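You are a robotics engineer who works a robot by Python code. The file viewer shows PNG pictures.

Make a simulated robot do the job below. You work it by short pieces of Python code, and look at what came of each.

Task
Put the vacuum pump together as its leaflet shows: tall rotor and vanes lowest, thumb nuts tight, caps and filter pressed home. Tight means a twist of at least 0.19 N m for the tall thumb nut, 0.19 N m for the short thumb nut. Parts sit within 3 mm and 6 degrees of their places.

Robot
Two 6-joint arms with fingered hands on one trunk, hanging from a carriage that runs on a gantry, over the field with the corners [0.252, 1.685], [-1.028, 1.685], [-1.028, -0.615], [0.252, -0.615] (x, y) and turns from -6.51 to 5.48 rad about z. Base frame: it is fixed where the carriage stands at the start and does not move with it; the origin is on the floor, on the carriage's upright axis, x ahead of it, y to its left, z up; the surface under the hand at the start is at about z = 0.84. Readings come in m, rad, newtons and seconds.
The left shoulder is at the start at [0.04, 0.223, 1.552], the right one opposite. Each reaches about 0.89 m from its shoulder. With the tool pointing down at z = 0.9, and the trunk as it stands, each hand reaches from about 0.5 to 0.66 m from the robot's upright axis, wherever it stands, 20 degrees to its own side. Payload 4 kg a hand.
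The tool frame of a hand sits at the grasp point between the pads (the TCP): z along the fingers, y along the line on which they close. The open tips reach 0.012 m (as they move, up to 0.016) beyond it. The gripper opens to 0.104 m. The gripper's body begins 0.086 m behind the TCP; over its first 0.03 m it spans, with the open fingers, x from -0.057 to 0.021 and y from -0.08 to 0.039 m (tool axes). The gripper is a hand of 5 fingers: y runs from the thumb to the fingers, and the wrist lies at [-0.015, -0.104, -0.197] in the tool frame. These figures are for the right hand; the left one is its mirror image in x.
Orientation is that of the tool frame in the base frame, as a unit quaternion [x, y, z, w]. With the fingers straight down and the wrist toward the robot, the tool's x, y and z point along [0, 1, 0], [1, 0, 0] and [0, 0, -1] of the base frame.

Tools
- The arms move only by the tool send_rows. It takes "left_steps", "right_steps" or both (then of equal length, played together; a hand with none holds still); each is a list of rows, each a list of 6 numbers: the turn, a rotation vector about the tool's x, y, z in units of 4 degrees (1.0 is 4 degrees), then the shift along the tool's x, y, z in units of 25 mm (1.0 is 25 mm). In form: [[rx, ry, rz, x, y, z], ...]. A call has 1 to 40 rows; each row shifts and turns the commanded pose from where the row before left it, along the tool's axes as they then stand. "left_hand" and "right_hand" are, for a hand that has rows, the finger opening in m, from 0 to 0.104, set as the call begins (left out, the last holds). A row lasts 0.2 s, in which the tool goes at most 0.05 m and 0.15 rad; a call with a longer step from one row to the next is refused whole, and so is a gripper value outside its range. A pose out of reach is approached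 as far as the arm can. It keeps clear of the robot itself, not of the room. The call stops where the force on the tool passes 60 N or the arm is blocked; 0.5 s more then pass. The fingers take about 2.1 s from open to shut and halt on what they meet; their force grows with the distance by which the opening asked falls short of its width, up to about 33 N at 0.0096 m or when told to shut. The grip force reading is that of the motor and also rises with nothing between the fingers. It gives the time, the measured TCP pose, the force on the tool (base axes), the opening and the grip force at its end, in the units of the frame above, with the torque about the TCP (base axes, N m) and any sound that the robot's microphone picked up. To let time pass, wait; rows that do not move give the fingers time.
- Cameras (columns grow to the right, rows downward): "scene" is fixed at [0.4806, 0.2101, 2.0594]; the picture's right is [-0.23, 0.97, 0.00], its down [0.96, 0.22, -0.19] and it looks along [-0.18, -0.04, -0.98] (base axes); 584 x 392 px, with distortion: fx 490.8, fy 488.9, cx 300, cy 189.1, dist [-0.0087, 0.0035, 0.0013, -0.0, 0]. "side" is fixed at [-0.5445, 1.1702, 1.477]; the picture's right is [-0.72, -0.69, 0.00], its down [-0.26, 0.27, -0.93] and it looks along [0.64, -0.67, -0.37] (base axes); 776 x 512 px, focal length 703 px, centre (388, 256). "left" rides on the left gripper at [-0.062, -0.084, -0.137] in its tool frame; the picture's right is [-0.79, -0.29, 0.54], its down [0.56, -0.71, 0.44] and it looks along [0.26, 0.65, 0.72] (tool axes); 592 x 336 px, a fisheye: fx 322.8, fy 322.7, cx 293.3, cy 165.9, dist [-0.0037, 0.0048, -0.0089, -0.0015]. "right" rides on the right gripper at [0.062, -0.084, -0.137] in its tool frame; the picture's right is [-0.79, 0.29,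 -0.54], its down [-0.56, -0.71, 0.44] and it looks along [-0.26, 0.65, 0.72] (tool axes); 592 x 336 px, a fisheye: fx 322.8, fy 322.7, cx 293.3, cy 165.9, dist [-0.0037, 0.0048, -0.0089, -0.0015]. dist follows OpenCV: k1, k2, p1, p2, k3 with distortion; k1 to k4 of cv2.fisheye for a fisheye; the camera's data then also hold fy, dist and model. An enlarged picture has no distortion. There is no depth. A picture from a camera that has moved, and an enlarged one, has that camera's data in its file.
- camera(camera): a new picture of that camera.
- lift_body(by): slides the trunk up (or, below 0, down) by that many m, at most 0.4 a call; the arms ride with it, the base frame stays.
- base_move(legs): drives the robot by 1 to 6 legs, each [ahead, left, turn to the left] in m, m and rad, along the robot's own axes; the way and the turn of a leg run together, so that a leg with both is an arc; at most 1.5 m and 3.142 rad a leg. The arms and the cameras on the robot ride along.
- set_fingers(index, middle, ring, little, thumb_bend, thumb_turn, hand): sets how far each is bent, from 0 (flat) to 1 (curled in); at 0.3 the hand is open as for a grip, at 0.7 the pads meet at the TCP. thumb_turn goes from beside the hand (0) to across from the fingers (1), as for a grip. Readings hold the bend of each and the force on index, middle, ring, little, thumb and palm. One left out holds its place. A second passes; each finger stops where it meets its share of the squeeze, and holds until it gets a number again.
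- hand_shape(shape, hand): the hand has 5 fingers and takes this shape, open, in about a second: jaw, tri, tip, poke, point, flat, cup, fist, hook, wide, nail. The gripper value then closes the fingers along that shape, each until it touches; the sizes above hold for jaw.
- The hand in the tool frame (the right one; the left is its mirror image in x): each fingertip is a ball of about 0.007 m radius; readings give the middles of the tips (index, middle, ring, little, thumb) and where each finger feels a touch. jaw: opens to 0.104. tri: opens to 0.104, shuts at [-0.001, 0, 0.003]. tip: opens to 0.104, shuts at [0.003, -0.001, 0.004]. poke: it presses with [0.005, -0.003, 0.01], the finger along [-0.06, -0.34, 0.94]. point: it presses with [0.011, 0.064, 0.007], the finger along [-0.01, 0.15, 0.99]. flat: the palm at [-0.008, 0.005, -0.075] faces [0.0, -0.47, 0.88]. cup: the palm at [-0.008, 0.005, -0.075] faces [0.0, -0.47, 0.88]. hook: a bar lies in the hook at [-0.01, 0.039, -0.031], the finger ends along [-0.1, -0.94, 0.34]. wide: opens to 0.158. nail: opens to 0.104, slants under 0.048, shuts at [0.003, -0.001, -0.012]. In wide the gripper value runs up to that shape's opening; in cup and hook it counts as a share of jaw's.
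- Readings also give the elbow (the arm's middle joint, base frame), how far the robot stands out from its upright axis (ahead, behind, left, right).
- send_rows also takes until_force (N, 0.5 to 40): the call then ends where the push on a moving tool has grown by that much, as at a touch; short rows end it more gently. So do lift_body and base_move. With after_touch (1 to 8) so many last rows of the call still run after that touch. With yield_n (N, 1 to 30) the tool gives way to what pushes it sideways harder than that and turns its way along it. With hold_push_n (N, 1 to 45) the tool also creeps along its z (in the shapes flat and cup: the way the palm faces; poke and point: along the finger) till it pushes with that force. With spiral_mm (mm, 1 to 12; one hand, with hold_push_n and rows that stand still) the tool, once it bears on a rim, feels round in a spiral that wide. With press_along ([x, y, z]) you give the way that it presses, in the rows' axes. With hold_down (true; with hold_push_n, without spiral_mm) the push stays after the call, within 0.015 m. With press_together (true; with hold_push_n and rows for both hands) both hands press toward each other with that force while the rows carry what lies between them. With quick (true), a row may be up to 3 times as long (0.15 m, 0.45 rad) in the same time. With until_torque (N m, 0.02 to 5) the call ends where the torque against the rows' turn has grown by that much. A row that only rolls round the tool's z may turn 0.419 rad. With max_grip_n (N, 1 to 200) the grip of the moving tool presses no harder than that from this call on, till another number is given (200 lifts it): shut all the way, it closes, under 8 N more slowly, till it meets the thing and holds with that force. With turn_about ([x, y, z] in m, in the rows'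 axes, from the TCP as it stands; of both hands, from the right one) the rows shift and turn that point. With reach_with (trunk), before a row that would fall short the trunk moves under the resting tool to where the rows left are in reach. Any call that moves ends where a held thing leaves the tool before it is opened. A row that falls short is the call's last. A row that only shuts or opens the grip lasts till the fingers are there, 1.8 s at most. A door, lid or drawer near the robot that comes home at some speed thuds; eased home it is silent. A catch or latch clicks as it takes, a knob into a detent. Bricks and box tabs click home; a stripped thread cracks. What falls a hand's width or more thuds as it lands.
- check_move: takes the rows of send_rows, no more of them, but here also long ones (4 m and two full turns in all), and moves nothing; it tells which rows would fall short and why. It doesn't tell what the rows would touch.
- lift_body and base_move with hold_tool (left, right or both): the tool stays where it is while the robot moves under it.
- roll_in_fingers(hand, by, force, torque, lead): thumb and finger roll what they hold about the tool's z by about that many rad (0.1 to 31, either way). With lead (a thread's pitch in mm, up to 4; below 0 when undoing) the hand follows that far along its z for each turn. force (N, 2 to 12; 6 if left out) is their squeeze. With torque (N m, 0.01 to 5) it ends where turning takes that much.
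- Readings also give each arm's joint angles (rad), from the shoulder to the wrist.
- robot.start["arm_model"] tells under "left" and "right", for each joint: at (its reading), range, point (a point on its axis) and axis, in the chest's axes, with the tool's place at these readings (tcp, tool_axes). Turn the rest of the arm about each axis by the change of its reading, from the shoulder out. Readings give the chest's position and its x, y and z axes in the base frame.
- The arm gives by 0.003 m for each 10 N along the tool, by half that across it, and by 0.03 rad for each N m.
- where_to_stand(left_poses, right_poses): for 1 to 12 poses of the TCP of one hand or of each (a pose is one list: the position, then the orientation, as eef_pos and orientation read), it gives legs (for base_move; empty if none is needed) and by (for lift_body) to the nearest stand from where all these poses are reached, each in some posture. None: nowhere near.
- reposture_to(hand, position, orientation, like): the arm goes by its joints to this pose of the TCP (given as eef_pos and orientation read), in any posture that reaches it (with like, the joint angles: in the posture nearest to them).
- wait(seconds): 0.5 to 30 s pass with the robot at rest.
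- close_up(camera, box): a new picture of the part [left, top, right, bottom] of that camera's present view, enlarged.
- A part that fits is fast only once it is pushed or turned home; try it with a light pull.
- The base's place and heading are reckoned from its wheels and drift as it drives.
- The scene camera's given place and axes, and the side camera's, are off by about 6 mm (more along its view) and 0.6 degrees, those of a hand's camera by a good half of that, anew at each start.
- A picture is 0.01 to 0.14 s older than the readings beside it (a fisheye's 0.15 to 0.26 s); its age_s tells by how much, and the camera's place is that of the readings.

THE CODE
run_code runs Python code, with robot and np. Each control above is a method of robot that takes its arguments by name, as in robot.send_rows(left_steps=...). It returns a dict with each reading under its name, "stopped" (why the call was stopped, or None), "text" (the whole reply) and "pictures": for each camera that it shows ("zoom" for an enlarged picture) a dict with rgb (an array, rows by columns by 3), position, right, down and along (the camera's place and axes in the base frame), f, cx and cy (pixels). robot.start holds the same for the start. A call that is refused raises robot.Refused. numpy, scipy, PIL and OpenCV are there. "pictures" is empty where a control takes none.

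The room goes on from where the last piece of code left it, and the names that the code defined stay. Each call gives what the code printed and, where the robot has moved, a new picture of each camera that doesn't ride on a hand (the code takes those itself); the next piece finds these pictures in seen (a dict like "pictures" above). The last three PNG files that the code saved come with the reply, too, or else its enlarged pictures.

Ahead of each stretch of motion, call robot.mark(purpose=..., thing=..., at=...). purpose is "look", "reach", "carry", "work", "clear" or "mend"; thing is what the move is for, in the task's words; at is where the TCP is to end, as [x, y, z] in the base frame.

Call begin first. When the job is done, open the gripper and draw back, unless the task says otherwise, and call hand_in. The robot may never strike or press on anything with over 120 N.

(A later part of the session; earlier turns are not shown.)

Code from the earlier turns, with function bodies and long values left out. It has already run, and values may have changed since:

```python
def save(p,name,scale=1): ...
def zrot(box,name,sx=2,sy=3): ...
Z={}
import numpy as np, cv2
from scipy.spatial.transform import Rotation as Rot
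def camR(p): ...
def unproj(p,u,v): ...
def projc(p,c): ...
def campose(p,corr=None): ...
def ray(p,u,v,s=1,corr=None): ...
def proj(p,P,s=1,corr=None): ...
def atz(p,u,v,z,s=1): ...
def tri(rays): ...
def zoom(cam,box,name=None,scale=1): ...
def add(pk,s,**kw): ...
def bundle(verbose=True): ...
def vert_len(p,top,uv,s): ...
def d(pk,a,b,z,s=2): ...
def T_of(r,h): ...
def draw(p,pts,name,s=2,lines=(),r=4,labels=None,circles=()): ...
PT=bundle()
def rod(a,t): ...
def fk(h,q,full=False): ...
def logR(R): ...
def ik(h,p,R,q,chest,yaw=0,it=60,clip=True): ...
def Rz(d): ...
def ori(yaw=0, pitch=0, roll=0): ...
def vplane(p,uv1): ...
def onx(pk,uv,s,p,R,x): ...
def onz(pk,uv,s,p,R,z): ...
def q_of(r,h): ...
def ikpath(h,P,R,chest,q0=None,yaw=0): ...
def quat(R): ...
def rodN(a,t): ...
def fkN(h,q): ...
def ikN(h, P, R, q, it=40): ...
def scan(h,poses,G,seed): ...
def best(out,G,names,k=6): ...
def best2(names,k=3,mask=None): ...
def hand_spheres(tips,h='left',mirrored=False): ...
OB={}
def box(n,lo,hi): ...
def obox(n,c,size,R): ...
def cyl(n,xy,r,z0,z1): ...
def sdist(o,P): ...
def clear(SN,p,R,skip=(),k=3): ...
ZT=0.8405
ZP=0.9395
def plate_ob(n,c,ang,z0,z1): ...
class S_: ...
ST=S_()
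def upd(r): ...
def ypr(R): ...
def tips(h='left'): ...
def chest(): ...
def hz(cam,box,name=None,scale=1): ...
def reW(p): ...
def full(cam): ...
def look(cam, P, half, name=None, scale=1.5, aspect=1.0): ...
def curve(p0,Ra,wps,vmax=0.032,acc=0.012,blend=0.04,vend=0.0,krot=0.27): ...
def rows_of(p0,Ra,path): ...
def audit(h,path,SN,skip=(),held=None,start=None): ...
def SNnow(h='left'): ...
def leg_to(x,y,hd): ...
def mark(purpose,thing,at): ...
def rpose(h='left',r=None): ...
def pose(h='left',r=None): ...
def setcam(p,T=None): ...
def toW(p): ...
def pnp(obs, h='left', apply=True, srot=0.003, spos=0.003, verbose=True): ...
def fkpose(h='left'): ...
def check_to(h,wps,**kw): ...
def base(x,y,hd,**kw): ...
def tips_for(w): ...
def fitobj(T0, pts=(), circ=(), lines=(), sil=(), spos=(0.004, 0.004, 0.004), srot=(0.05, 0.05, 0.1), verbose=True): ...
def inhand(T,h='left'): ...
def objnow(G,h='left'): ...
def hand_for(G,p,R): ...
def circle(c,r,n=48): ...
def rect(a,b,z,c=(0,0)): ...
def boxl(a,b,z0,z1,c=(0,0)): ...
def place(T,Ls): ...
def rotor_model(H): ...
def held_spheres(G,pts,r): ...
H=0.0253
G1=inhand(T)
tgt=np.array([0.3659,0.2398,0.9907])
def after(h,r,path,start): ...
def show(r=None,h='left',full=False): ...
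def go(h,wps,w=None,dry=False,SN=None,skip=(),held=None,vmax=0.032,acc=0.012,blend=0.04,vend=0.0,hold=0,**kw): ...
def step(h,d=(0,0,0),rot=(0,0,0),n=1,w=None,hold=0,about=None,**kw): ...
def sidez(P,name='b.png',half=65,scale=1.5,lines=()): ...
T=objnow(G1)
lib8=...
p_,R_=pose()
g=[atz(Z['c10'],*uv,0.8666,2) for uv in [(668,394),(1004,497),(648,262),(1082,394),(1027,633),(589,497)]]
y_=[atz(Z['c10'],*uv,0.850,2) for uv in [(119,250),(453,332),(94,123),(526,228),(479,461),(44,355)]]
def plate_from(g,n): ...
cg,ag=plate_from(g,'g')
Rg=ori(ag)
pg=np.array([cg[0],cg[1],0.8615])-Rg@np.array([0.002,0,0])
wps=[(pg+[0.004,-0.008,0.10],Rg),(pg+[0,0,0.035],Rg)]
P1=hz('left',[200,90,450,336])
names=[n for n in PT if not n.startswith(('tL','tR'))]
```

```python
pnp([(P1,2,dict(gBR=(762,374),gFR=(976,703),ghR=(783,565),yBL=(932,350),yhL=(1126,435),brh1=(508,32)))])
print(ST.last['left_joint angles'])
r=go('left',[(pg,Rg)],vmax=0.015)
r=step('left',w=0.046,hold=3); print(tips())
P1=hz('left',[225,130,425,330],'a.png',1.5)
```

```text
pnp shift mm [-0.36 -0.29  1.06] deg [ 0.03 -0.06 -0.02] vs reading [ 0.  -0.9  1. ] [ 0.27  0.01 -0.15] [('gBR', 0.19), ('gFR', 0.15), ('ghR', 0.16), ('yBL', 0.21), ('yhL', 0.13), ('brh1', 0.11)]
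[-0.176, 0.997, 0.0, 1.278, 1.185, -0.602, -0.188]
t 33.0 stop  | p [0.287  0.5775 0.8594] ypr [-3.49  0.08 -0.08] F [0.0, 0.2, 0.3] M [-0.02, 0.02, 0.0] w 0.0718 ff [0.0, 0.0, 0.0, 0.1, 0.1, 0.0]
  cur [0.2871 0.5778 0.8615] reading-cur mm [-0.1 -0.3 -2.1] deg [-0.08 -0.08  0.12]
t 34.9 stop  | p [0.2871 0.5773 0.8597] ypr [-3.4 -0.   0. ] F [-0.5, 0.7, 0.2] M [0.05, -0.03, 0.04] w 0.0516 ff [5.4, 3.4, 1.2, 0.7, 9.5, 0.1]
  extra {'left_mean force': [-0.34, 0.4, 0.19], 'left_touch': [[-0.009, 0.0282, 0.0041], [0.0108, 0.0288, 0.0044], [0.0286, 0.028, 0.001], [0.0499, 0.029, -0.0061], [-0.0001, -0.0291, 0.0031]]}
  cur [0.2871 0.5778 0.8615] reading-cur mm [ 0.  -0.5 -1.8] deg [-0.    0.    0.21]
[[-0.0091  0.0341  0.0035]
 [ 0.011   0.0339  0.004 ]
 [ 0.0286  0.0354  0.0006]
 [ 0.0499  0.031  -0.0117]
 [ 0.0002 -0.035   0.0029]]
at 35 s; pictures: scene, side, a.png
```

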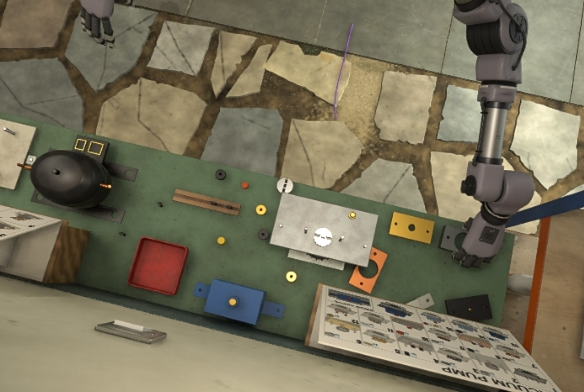

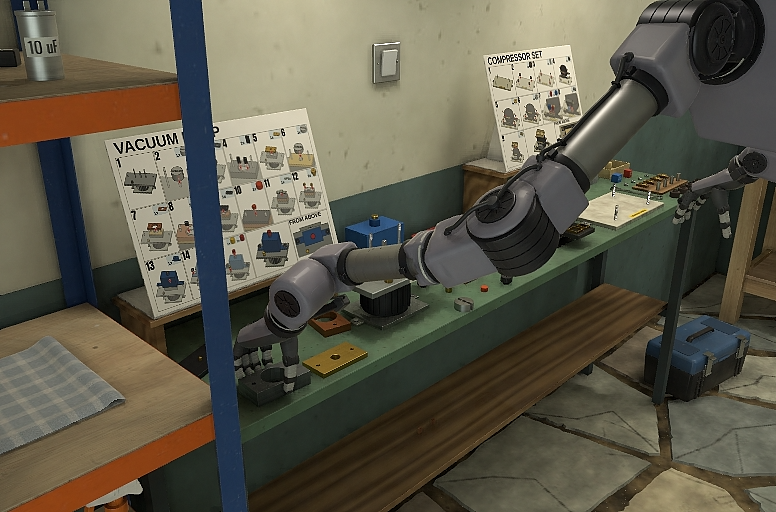

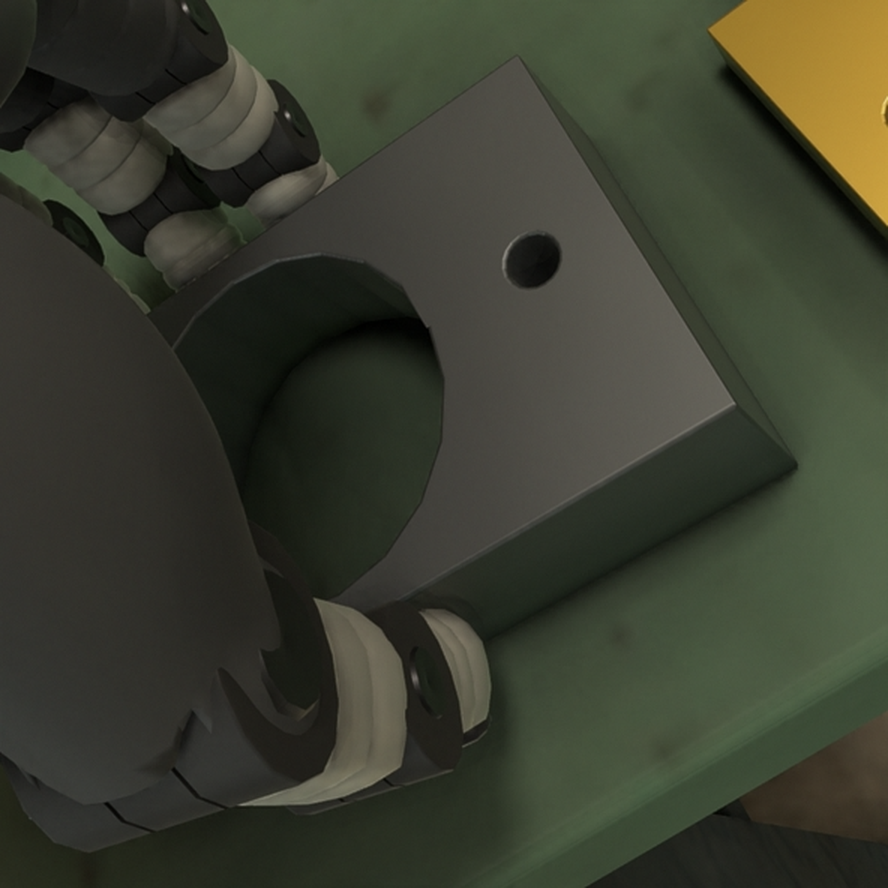

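```python
lib9=r'''
PC=np.array([0.3627,0.2399])
def plate_model(Ht,bore=0.0242): 
    L=boxl(0.0285,0.0518,0,Ht)+[circle([0,s*0.04,Ht],0.0039) for s in(1,-1)]
    if bore: L.append(circle([0,0,Ht],bore))
    return L
def plate_pts(Ht): return dict(FR=(-0.0285,-0.0518,Ht),BR=(0.0285,-0.0518,Ht),FL=(-0.0285,0.0518,Ht),BL=(0.0285,0.0518,Ht),FRb=(-0.0285,-0.0518,0),BRb=(0.0285,-0.0518,0),FLb=(-0.0285,0.0518,0),BLb=(0.0285,0.0518,0),hR=(0,-0.04,Ht),hL=(0,0.04,Ht),C=(0,0,Ht))
def PO(M,pic,s,**kw): return [(pic,s,M[k],uv) for k,uv in kw.items()]
def plate_held(G): return held_spheres(G,[(x,y,0.004) for x in(-0.0245,0,0.0245) for y in np.linspace(-0.048,0.048,9)],0.004)
def safe(h,wps,minc=2.0,held=None,skip=(),SN=None,w=None,**kw):
    # audits, then asks the robot, and only then moves
    p0,Ra=pose(h); ck={k:kw[k] for k in('vmax','acc','blend','vend') if k in kw}
    path=curve(p0,Ra,[(np.array(p,float),R) for p,R in wps],**ck)
    o=audit(h,path,SN or (hand_spheres(tips_for(w),h) if w is not None else SNnow(h)),skip,held)
    t=robot.check_move(**{h+'_steps':rows_of(p0,Ra,path)[:40]})['text'].split('\n')[0]
    if o[0][0]<minc or not t.startswith('every row'):
        raise RuntimeError('not moved: %s %s'%(o[0],t))
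    return go(h,wps,w=w,**kw)
'''
open('lib9.py','w').write(lib9); exec(lib9)
Hg=0.0261; Mg=plate_pts(Hg)
T=fitobj((np.r_[cg[:2],ZT],Rz(ag)),pts=PO(Mg,P1,1.5,BR=(518,56),FR=(735,404),FRb=(797,465),hR=(531,260)),spos=(0.003,0.003,0.0005),srot=(0.005,0.005,0.05))
G1=inhand(T); OB.pop('grey')
pp,Rp=hand_for(G1,[*PC,1.018+0.008],np.eye(3)); p_,R_=pose()
wps=[(p_+[0,0,0.05],R_),([0.32,0.42,1.045],Rp),(pp+[0,0.0,0.008],Rp),(pp,Rp)]
mark('carry','grey chamber',pp+[0,0,-0.086])
safe('left',wps,held=plate_held(G1),skip=['table'],SN=SNnow(),w=0.040,pre=1,blend=[0.04,0.06,0.007],vmax=0.028,acc=0.009); print(tips())
P1=hz('left',[225,120,441,336],'a.png',2)
P2=sidez([0.3658,0.24,1.01])
```

```text
fit p [0.2888 0.5804 0.8407] rot deg [ 0.   -0.02 -3.79] sd [0.34 0.15 0.4 ] [0.25 0.25 0.25] res [0.  0.1 0.  0.2]
rows 19 ik err 0.0000 margin 0.38 dq 0.17 |q6| 0.58 clear [(8.0, 'studL', 'held', 18), (8.0, 'studR', 'held', 18), (23.4, 'brass', 'held', 0), (35.0, 'shaft', 'held', 18)] arm (80.6, 'rack', 'arm')
t 39.5 stop  | p [0.3605 0.2375 1.0457] ypr [ 0.32 -0.16  0.  ] F [0.5, 0.1, -7.9] M [-0.03, -0.01, -0.01] w 0.0463 ff [11.7, 6.8, 2.5, 0.0, 21.1, 0.0]
  extra {'left_touch': [[-0.0083, 0.0303, 0.0044], [0.0103, 0.0287, 0.0039], [0.0287, 0.0293, 0.001], None, [-0.0007, -0.0286, 0.0038]]}
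  cur [0.3611 0.2372 1.0468] reading-cur mm [-0.6  0.3 -1.1] deg [0.   0.14 0.15]
[[-0.0091  0.0341  0.0035]
 [ 0.011   0.0339  0.004 ]
 [ 0.0292  0.0347  0.0012]
 [ 0.0485  0.0266 -0.0122]
 [ 0.0004 -0.0341  0.0026]]
at 40 s; pictures: scene, side, a.png, b.png
```

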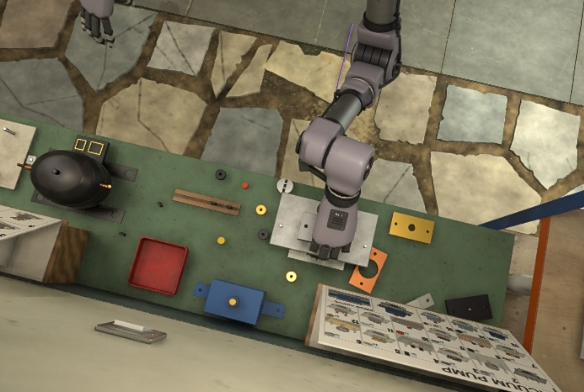

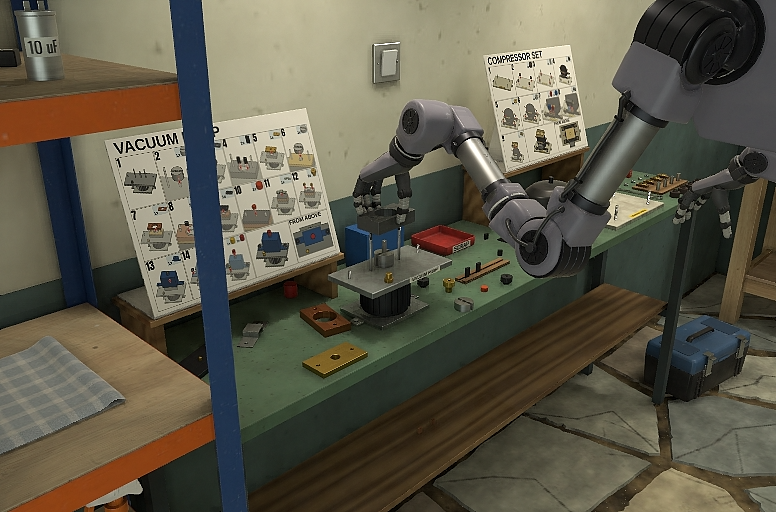

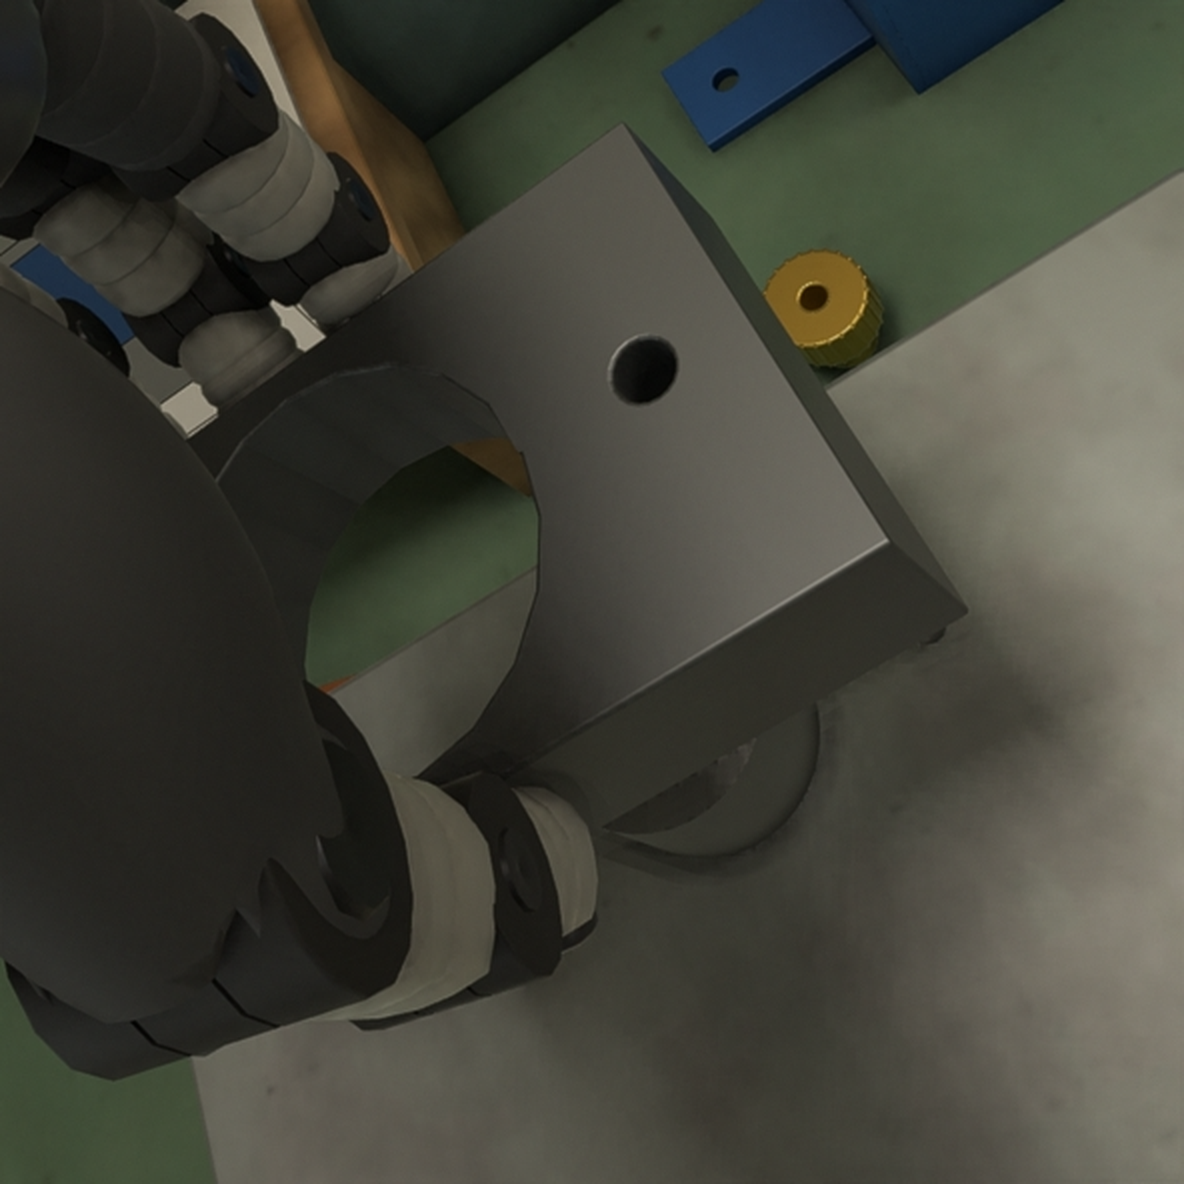

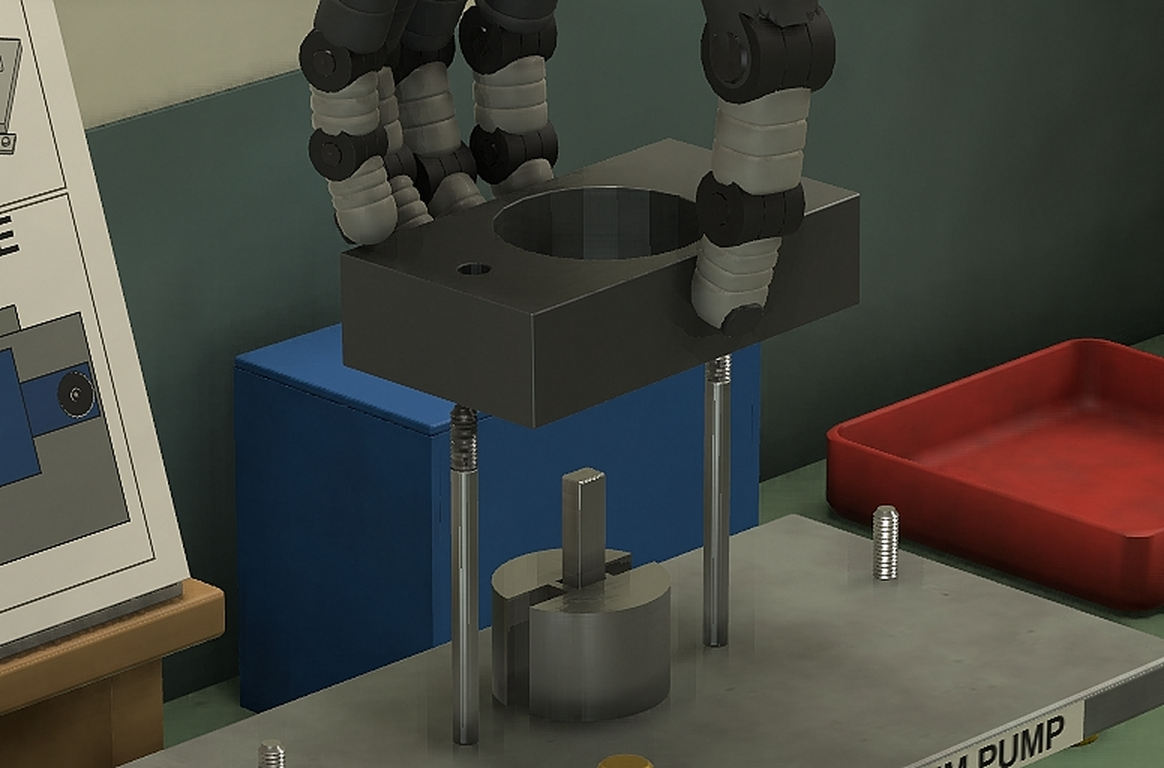

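```python
def scenez(P,name='c.png',half=48,scale=2,lines=()):
    p=look('scene',np.array(P,float),half,aspect=0.67)
    if name: draw(p,[],name,scale,lines=lines)
    return p
P3=scenez([*PC,1.05])
```

```text
at 40 s; pictures: c.png
```

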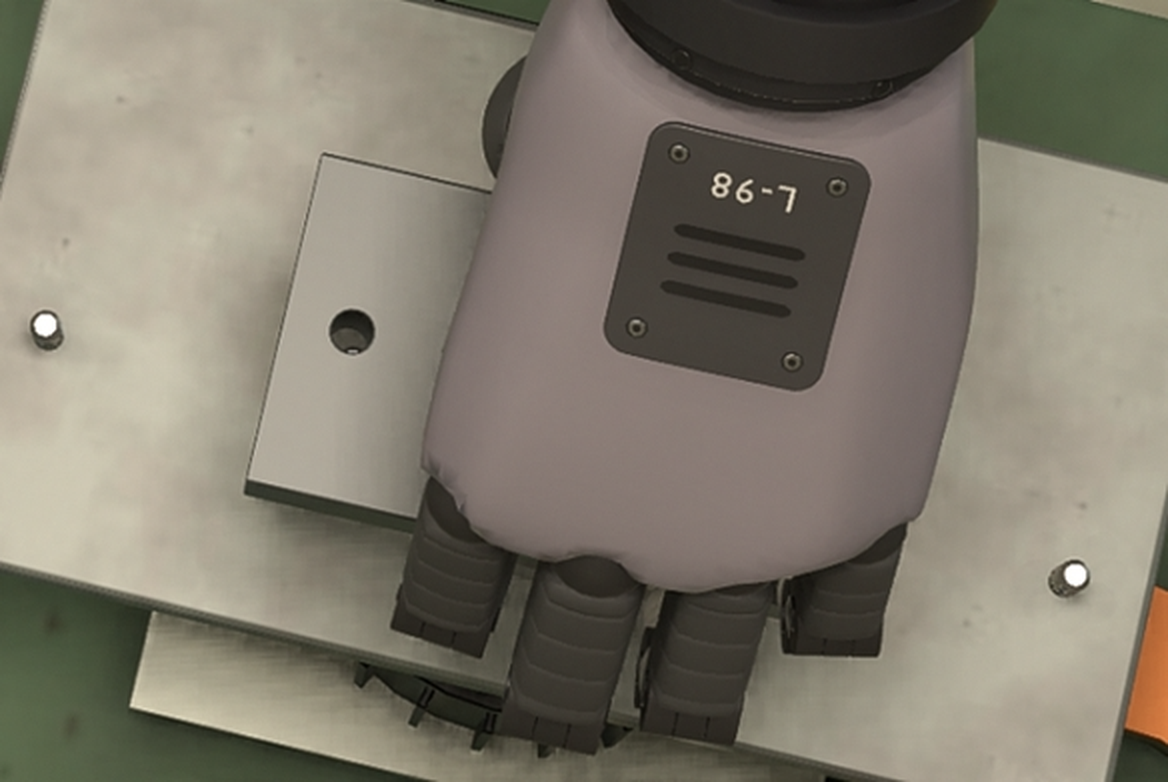

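```python
T=fitobj(objnow(G1),pts=PO(Mg,P2,1.5,BL=(341,253),FL=(533,315),FR=(860,193),BR=(669,138),FLb=(535,429),BLb=(343,364),FRb=(859,302),hL=(474,268))+PO(Mg,P3,2,FR=(323,153),BR=(246,478),hR=(352,331),BRb=(244,494)))
G1=inhand(T); print([T[0]+T[1]@np.array([0,s*0.04,0]) for s in(1,-1)])
T2=fitobj(objnow(G1),pts=PO(Mg,P1,2,BR=(623,123),FR=(887,540),FRb=(970,610),hR=(643,369),BRb=(713,219)))
print(proj(P3,PT['shortR'],2),proj(P3,PT['shortL'],2),proj(P2,PT['shaft'],1.5))
```

```text
fit p [0.361  0.2382 1.0242] rot deg [-1.12 -0.38  0.83] sd [0.11 0.1  0.1 ] [0.1  0.19 0.09] res [0.2 0.3 0.2 0.3 0.3 0.4 0.4 0.1 0.3 0.2 0.1 0.3]
[array([0.3604, 0.2782, 1.0234]), array([0.3616, 0.1982, 1.025 ])]
fit p [0.3625 0.2395 1.025 ] rot deg [-1.39 -0.29  0.53] sd [0.49 0.16 0.76] [0.41 0.36 0.21] res [0.1 0.1 0.1 0.1 0.1]
[ 46.1395 324.3206] [1075.9539  573.1782] [583.3568 474.3015]
at 40 s; pictures: none, as the robot has not moved
```

```python
def lower(G,c,z_tip,z_end,Ro=np.eye(3),h='left',f=5,above=0.003,**kw):
    a=hand_for(G,[c[0],c[1],z_tip+above],Ro); b=hand_for(G,[c[0],c[1],z_tip-0.004],Ro); e=hand_for(G,[c[0],c[1],z_end-0.003],Ro)
    p0,Ra=pose(h); path=curve(p0,Ra,[a],vmax=0.004,acc=0.003); path+=[a]+curve(*a,[b],vmax=0.002,acc=1,vend=0.002)+curve(*b,[e],vmax=0.005,acc=0.002,vend=0.0015)
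    rows=rows_of(p0,Ra,path); assert len(rows)<=40,len(rows)
    r=upd(robot.send_rows(**{h+'_steps':rows},until_force=f,**kw)); after(h,r,path,(p0,Ra)); print('  object at',objnow(G,h)[0]); return r
print(clear(SNnow(),*hand_for(G1,[*PC,ZP],np.eye(3)),k=3))
r=lower(G1,PC,1.018,ZP,f=6)
T=objnow(G1); P2=sidez([0.3658,0.24,0.98],lines=place(T,plate_model(Hg)[1:2]))
```

```text
[(5.2, 'rotT', 'mT'), (11.3, 'plate', 'iT'), (16.4, 'studL', 'l0')]
t 45.6 stop stopped in row 27 (left hand): the force on the tool changed by as much as was asked; the commanded pose now lies on the row's line, as far along as t | p [0.3631 0.238  0.9622] ypr [-0.65 -0.33  0.97] F [0.5, -0.2, -5.8] M [0.03, -0.05, 0.01] w 0.0475 ff [11.7, 7.2, 2.6, 0.1, 21.9, 0.1]
  extra {'left_touch': [[-0.0085, 0.029, 0.0032], [0.0105, 0.0299, 0.0036], [0.0292, 0.0285, 0.0015], None, [0.0006, -0.0292, 0.0028]]}
  cur [0.363  0.2384 0.9622] reading-cur mm [ 0.1 -0.4  0. ] deg [-0.14 -0.07  0.  ]
  object at [0.3627 0.2399 0.9396]
at 46 s; pictures: scene, side, b.png
```

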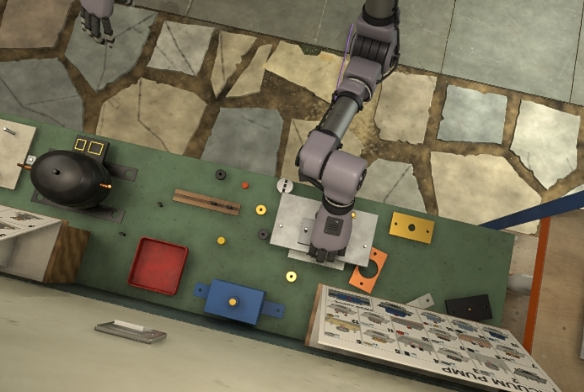

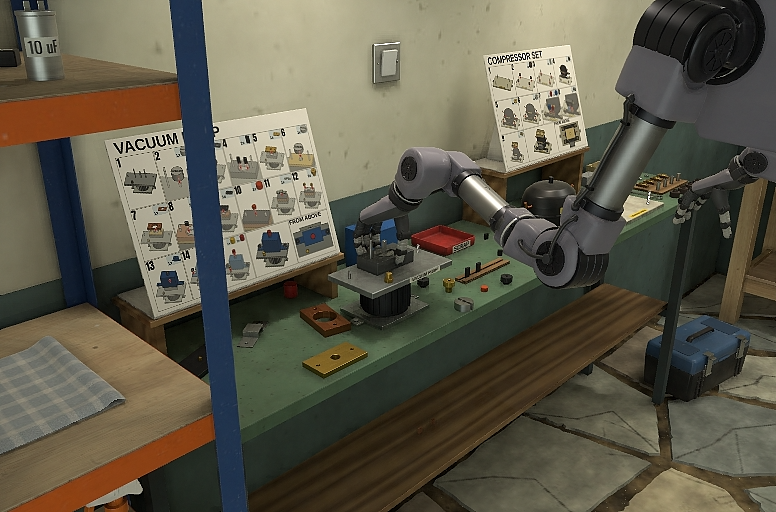

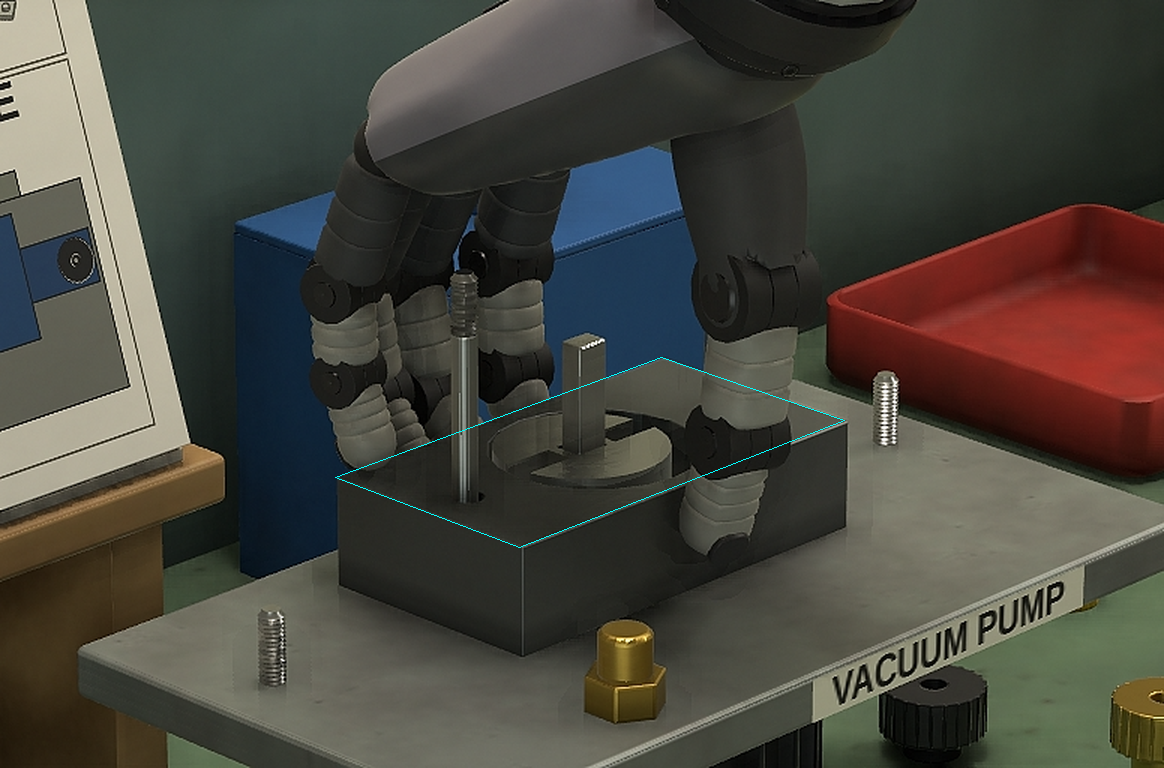

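```python
obox('stack',[*PC,ZP+Hg/2],[0.057,0.1036,Hg],np.eye(3))
p_,R_=pose(); wps=[(p_+[0,0,0.05],R_),([0.337,0.24,1.05],ori(0,0))]
mark('clear','grey chamber',wps[-1][0])
safe('left',wps,w=0.070,pre=3,blend=0.03)
mark('reach','tall vane',PT['vT1'])
base(-0.24,-0.24,-12)
r=upd(robot.hand_shape(shape='tip',hand='left')); show(r,full=True)
p_,R_=pose(); P2=look('side',p_+[0,0,0.05],80,aspect=0.66); S,N=SNnow(); draw(P2,[],'b.png',1.5,circles=[(p_+R_@s[:3],s[3]) for s,n in zip(S,N) if n[0] in 'imrlt' and n!='ring'][::4])
P3=scenez([*PC,0.97])
```

```text
rows 6 ik err 0.0000 margin 0.35 dq 0.08 |q6| 1.30 clear [(4.3, 'stack', 't2', 0), (12.7, 'rotT', 'mT', 0), (13.1, 'plate', 'mT', 0), (24.2, 'studL', 'rT', 4)] arm (130.8, 'studL', 'arm')
t 48.9 stop  | p [0.3353 0.2397 1.0509] ypr [-0.16 -0.24 -0.08] F [0.9, 0.6, 0.6] M [-0.01, 0.02, 0.01] w 0.0708 ff [0.0, 0.0, 0.0, 0.1, 0.1, 0.0]
  cur [0.337 0.24  1.05 ] reading-cur mm [-1.7 -0.3  0.9] deg [-0.08  0.24 -0.16]
t 51.0 stop  | p [ 0.3354 -0.007   1.0512] ypr [-0.16 -0.16 -0.16] F [-0.4, -0.7, 1.3] M [0.05, 0.0, -0.02] w 0.0708 ff [0.1, 0.1, 0.0, 0.1, 0.1, 0.0]
  chest (array([-0.242 , -0.2393,  1.4035]), np.float64(-0.20890733826915334))
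t 51.9 stop  | p [ 0.3353 -0.0073  1.0513] ypr [-0.16 -0.24 -0.08] F [0.9, 0.3, 0.3] M [0.01, 0.0, -0.02] w 0.1034 ff [0.0, 0.1, 0.0, 0.0, 0.0, 0.0]
  tips [[-0.0106, 0.0568, 0.0029], [0.0102, -0.0032, -0.0458], [0.0262, -0.0087, -0.0498], [0.0413, -0.011, -0.0563], [-0.0001, -0.0587, 0.0028]] bend [0.31, 0.92, 0.92, 0.93, 0.3, 0.98] q [0.218, 0.237, 0.0, 1.984, 0.096, -1.571, 0.264] chest [-0.2429, -0.2412, 1.402]
at 52 s; pictures: scene, side, b.png, c.png
```

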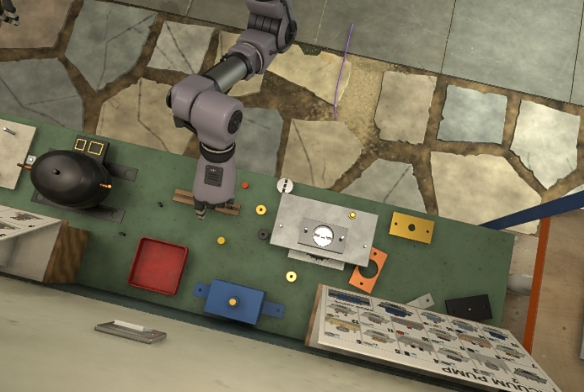

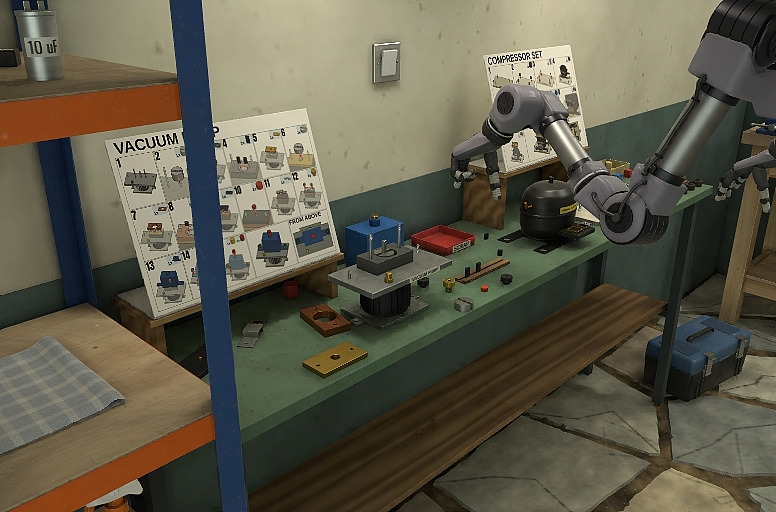

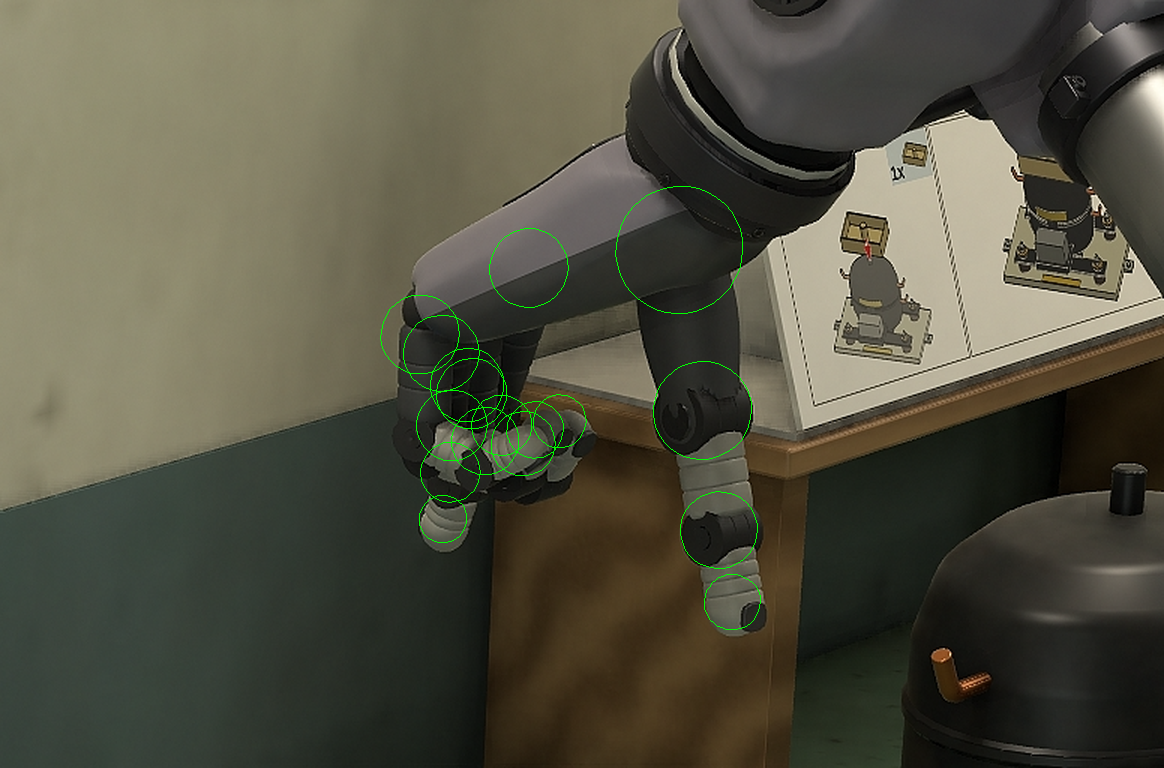

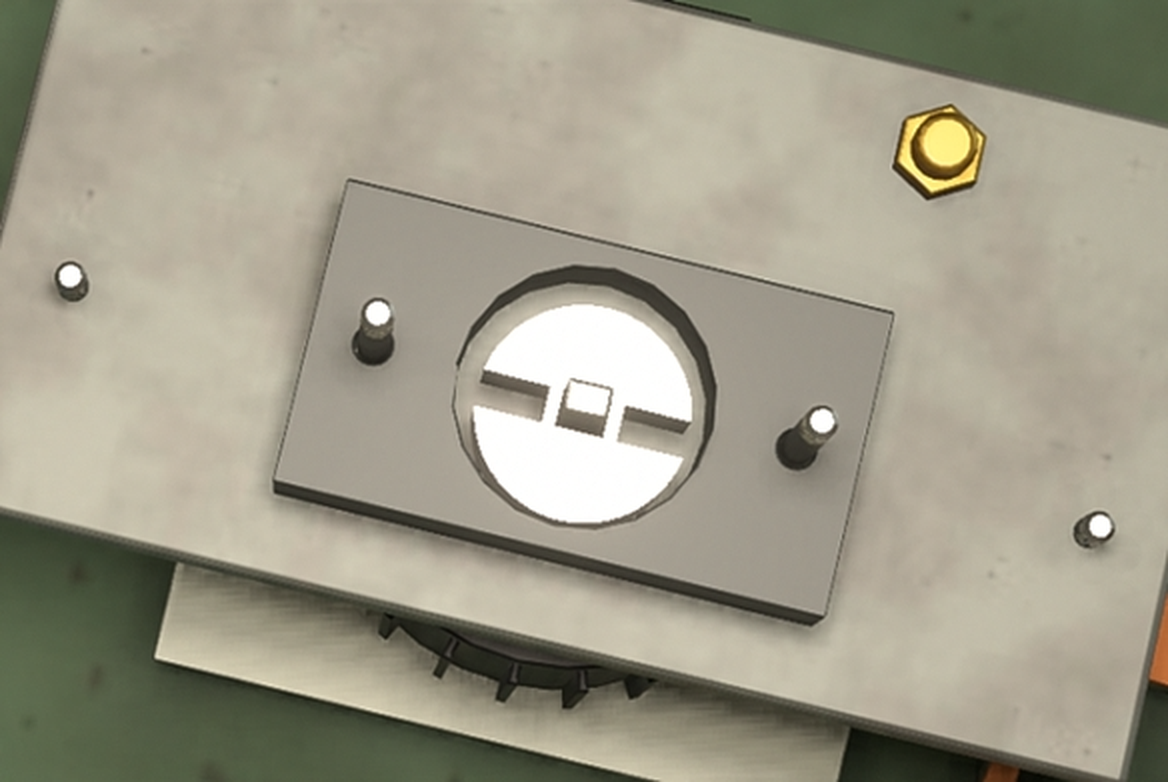

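```python
zr=ZP+0.0253
A=np.array([atz(P3,*uv,zr,2) for uv in [(549,388),(541,422),(484,372),(473,406),(624,406),(617,440),(692,423),(682,458)]]); print(A)
slotR=A[:4].mean(0); slotL=A[4:].mean(0); print(slotR,slotL,np.degrees(np.arctan2(*(slotL-slotR)[1::-1])))
CURL=tips()[1:4].copy()
def tips_tip(w):
    t=tips_for(w); t[1:4]=CURL; return t
def pinch(c,yaw,roll=0,pitch=0,ti=None,tt=None,wv=0.005,h='left'):
    # hand pose that puts the line thumb->index along yaw (level), with its middle at c; roll>0 leans the hand to its index side
    t=tips_tip(wv) if ti is None else None
    ti=t[0] if ti is None else np.array(ti); tt=t[4] if tt is None else np.array(tt)
    if t is not None and h=='right': ti=ti*[-1,1,1]; tt=tt*[-1,1,1]
    y=(ti-tt)/np.linalg.norm(ti-tt); z=np.array([0,0,1.])-y*y[2]; z/=np.linalg.norm(z); F=np.column_stack([np.cross(y,z),y,z])
    R=ori(yaw,pitch,roll if h=='left' else -roll)@F.T
    return np.array(c)-R@((ti+tt)/2),R
OB['stack']=('b',np.array([*PC,ZP+Hg/2]),np.array([0.0285,0.0518,Hg/2]),np.eye(3))
for roll in [0,10,15,20,25,30]:
    SN=hand_spheres(tips_tip(0.005)); SN2=hand_spheres(tips_tip(0.014))
    for s in (slotL,slotR):
        p,R=pinch([s[0],s[1],zr+0.0095],0,roll); print(roll,np.round(ypr(R)),clear(SN,p,R,skip=['stack','rotT'],k=3),clear(SN2,p,R,skip=['stack','rotT'],k=1))
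```

```text
[[0.3629 0.2331 0.9648]
 [0.3694 0.2332 0.9648]
 [0.3629 0.2208 0.9648]
 [0.3695 0.2203 0.9648]
 [0.3629 0.2473 0.9648]
 [0.3693 0.2475 0.9648]
 [0.363  0.2602 0.9648]
 [0.3697 0.2598 0.9648]]
[0.3662 0.2269 0.9648] [0.3662 0.2537 0.9648] 89.91987038340206
0 [17.  3. -1.] [(-8.0, 'studL', 'r1'), (2.4, 'shaft', 't2'), (26.8, 'plate', 'tT')] [(-8.0, 'studL', 'r1')]
0 [17.  3. -1.] [(-5.4, 'studL', 'l1'), (3.4, 'shaft', 'tT'), (11.0, 'studR', 't1')] [(-5.4, 'studL', 'l1')]
10 [17.  6.  9.] [(-7.8, 'studL', 'r1'), (0.7, 'shaft', 't2'), (26.4, 'studR', 't1')] [(-7.8, 'studL', 'r1')]
10 [17.  6.  9.] [(3.4, 'shaft', 'tT'), (5.3, 'studR', 't1'), (5.5, 'studL', 'l1')] [(5.5, 'studL', 'l1')]
15 [16.  7. 14.] [(-3.9, 'studL', 'r1'), (0.0, 'shaft', 't2'), (22.2, 'studR', 't1')] [(-3.9, 'studL', 'r1')]
15 [16.  7. 14.] [(3.1, 'studR', 't1'), (3.4, 'shaft', 'tT'), (11.2, 'studL', 'l1')] [(4.7, 'studR', 't1')]
20 [16.  8. 18.] [(-0.4, 'shaft', 't2'), (-0.2, 'studL', 'r1'), (17.8, 'studR', 't0')] [(-0.2, 'studL', 'r1')]
20 [16.  8. 18.] [(1.4, 'studR', 't1'), (3.4, 'shaft', 'tT'), (17.0, 'studL', 'l1')] [(3.3, 'studR', 't1')]
25 [15. 10. 23.] [(-0.5, 'shaft', 't2'), (3.9, 'studL', 'r1'), (13.4, 'studR', 't0')] [(2.9, 'shaft', 't2')]
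25 [15. 10. 23.] [(0.4, 'studR', 't1'), (3.4, 'shaft', 'tT'), (22.7, 'studL', 'l1')] [(2.5, 'studR', 't1')]
30 [14. 11. 28.] [(-0.6, 'shaft', 't2'), (8.0, 'studL', 'r1'), (9.4, 'studR', 't0')] [(2.9, 'shaft', 't2')]
30 [14. 11. 28.] [(-0.3, 'studR', 't1'), (3.4, 'shaft', 'tT'), (26.8, 'plate', 'tT')] [(2.0, 'studR', 't1')]
at 52 s; pictures: none, as the robot has not moved
```

```python
cv=np.array([PT['vT1'][0],PT['vT1'][1],0.8692-0.004])
pg,Rg=pinch(cv,0,27)
print(clear(hand_spheres(tips_tip(0.016)),pg,Rg,k=4))
wps=[(pg+[0,0,0.09],Rg),(pg+[0,0,0.022],Rg)]
safe('left',wps,SN=hand_spheres(tips_tip(0.03)),w=0.016,max_grip_n=200,vmax=0.026); print(tips())
P1=hz('left',[225,130,431,336]); p_,R_=pose(); draw(P1,[PT[n] for n in names],'a.png',2,r=3,circles=[(p_+R_@t,0.007) for t in tips()[[0,4]]])
P2=sidez(cv,name=None); draw(P2,[PT[n] for n in names],'b.png',1.5,r=3,circles=[(p_+R_@t,0.007) for t in tips()[[0,4]]])
```

```text
[(1.6, 'vT1', 'tT'), (9.5, 'vrack', 'tT'), (15.9, 'table', 'tT'), (18.9, 'vT2', 't2')]
rows 12 ik err 0.0000 margin 0.08 dq 0.13 |q6| 1.00 clear [(14.9, 'vT1', 'tT', 11), (31.2, 'vrack', 'tT', 11), (31.9, 'vT2', 't2', 11), (125.5, 'nutS1', 'tT', 6)] arm (155.1, 'nutS1', 'arm')
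t 54.7 stop  | p [0.3376 0.0041 0.8911] ypr [14.53 10.19 25.08] F [-0.5, 0.0, -0.3] M [0.01, 0.0, 0.01] w 0.0183 ff [0.1, 0.0, 0.0, 0.1, 0.1, 0.0]
  cur [0.3366 0.0019 0.8917] reading-cur mm [ 1.   2.2 -0.6] deg [-0.19 -0.    0.02]
[[-0.0065  0.0144  0.0042]
 [ 0.0103 -0.0041 -0.047 ]
 [ 0.0263 -0.0064 -0.0548]
 [ 0.042  -0.01   -0.0616]
 [ 0.0008 -0.0167  0.0034]]
at 55 s; pictures: scene, side, a.png, b.png
```

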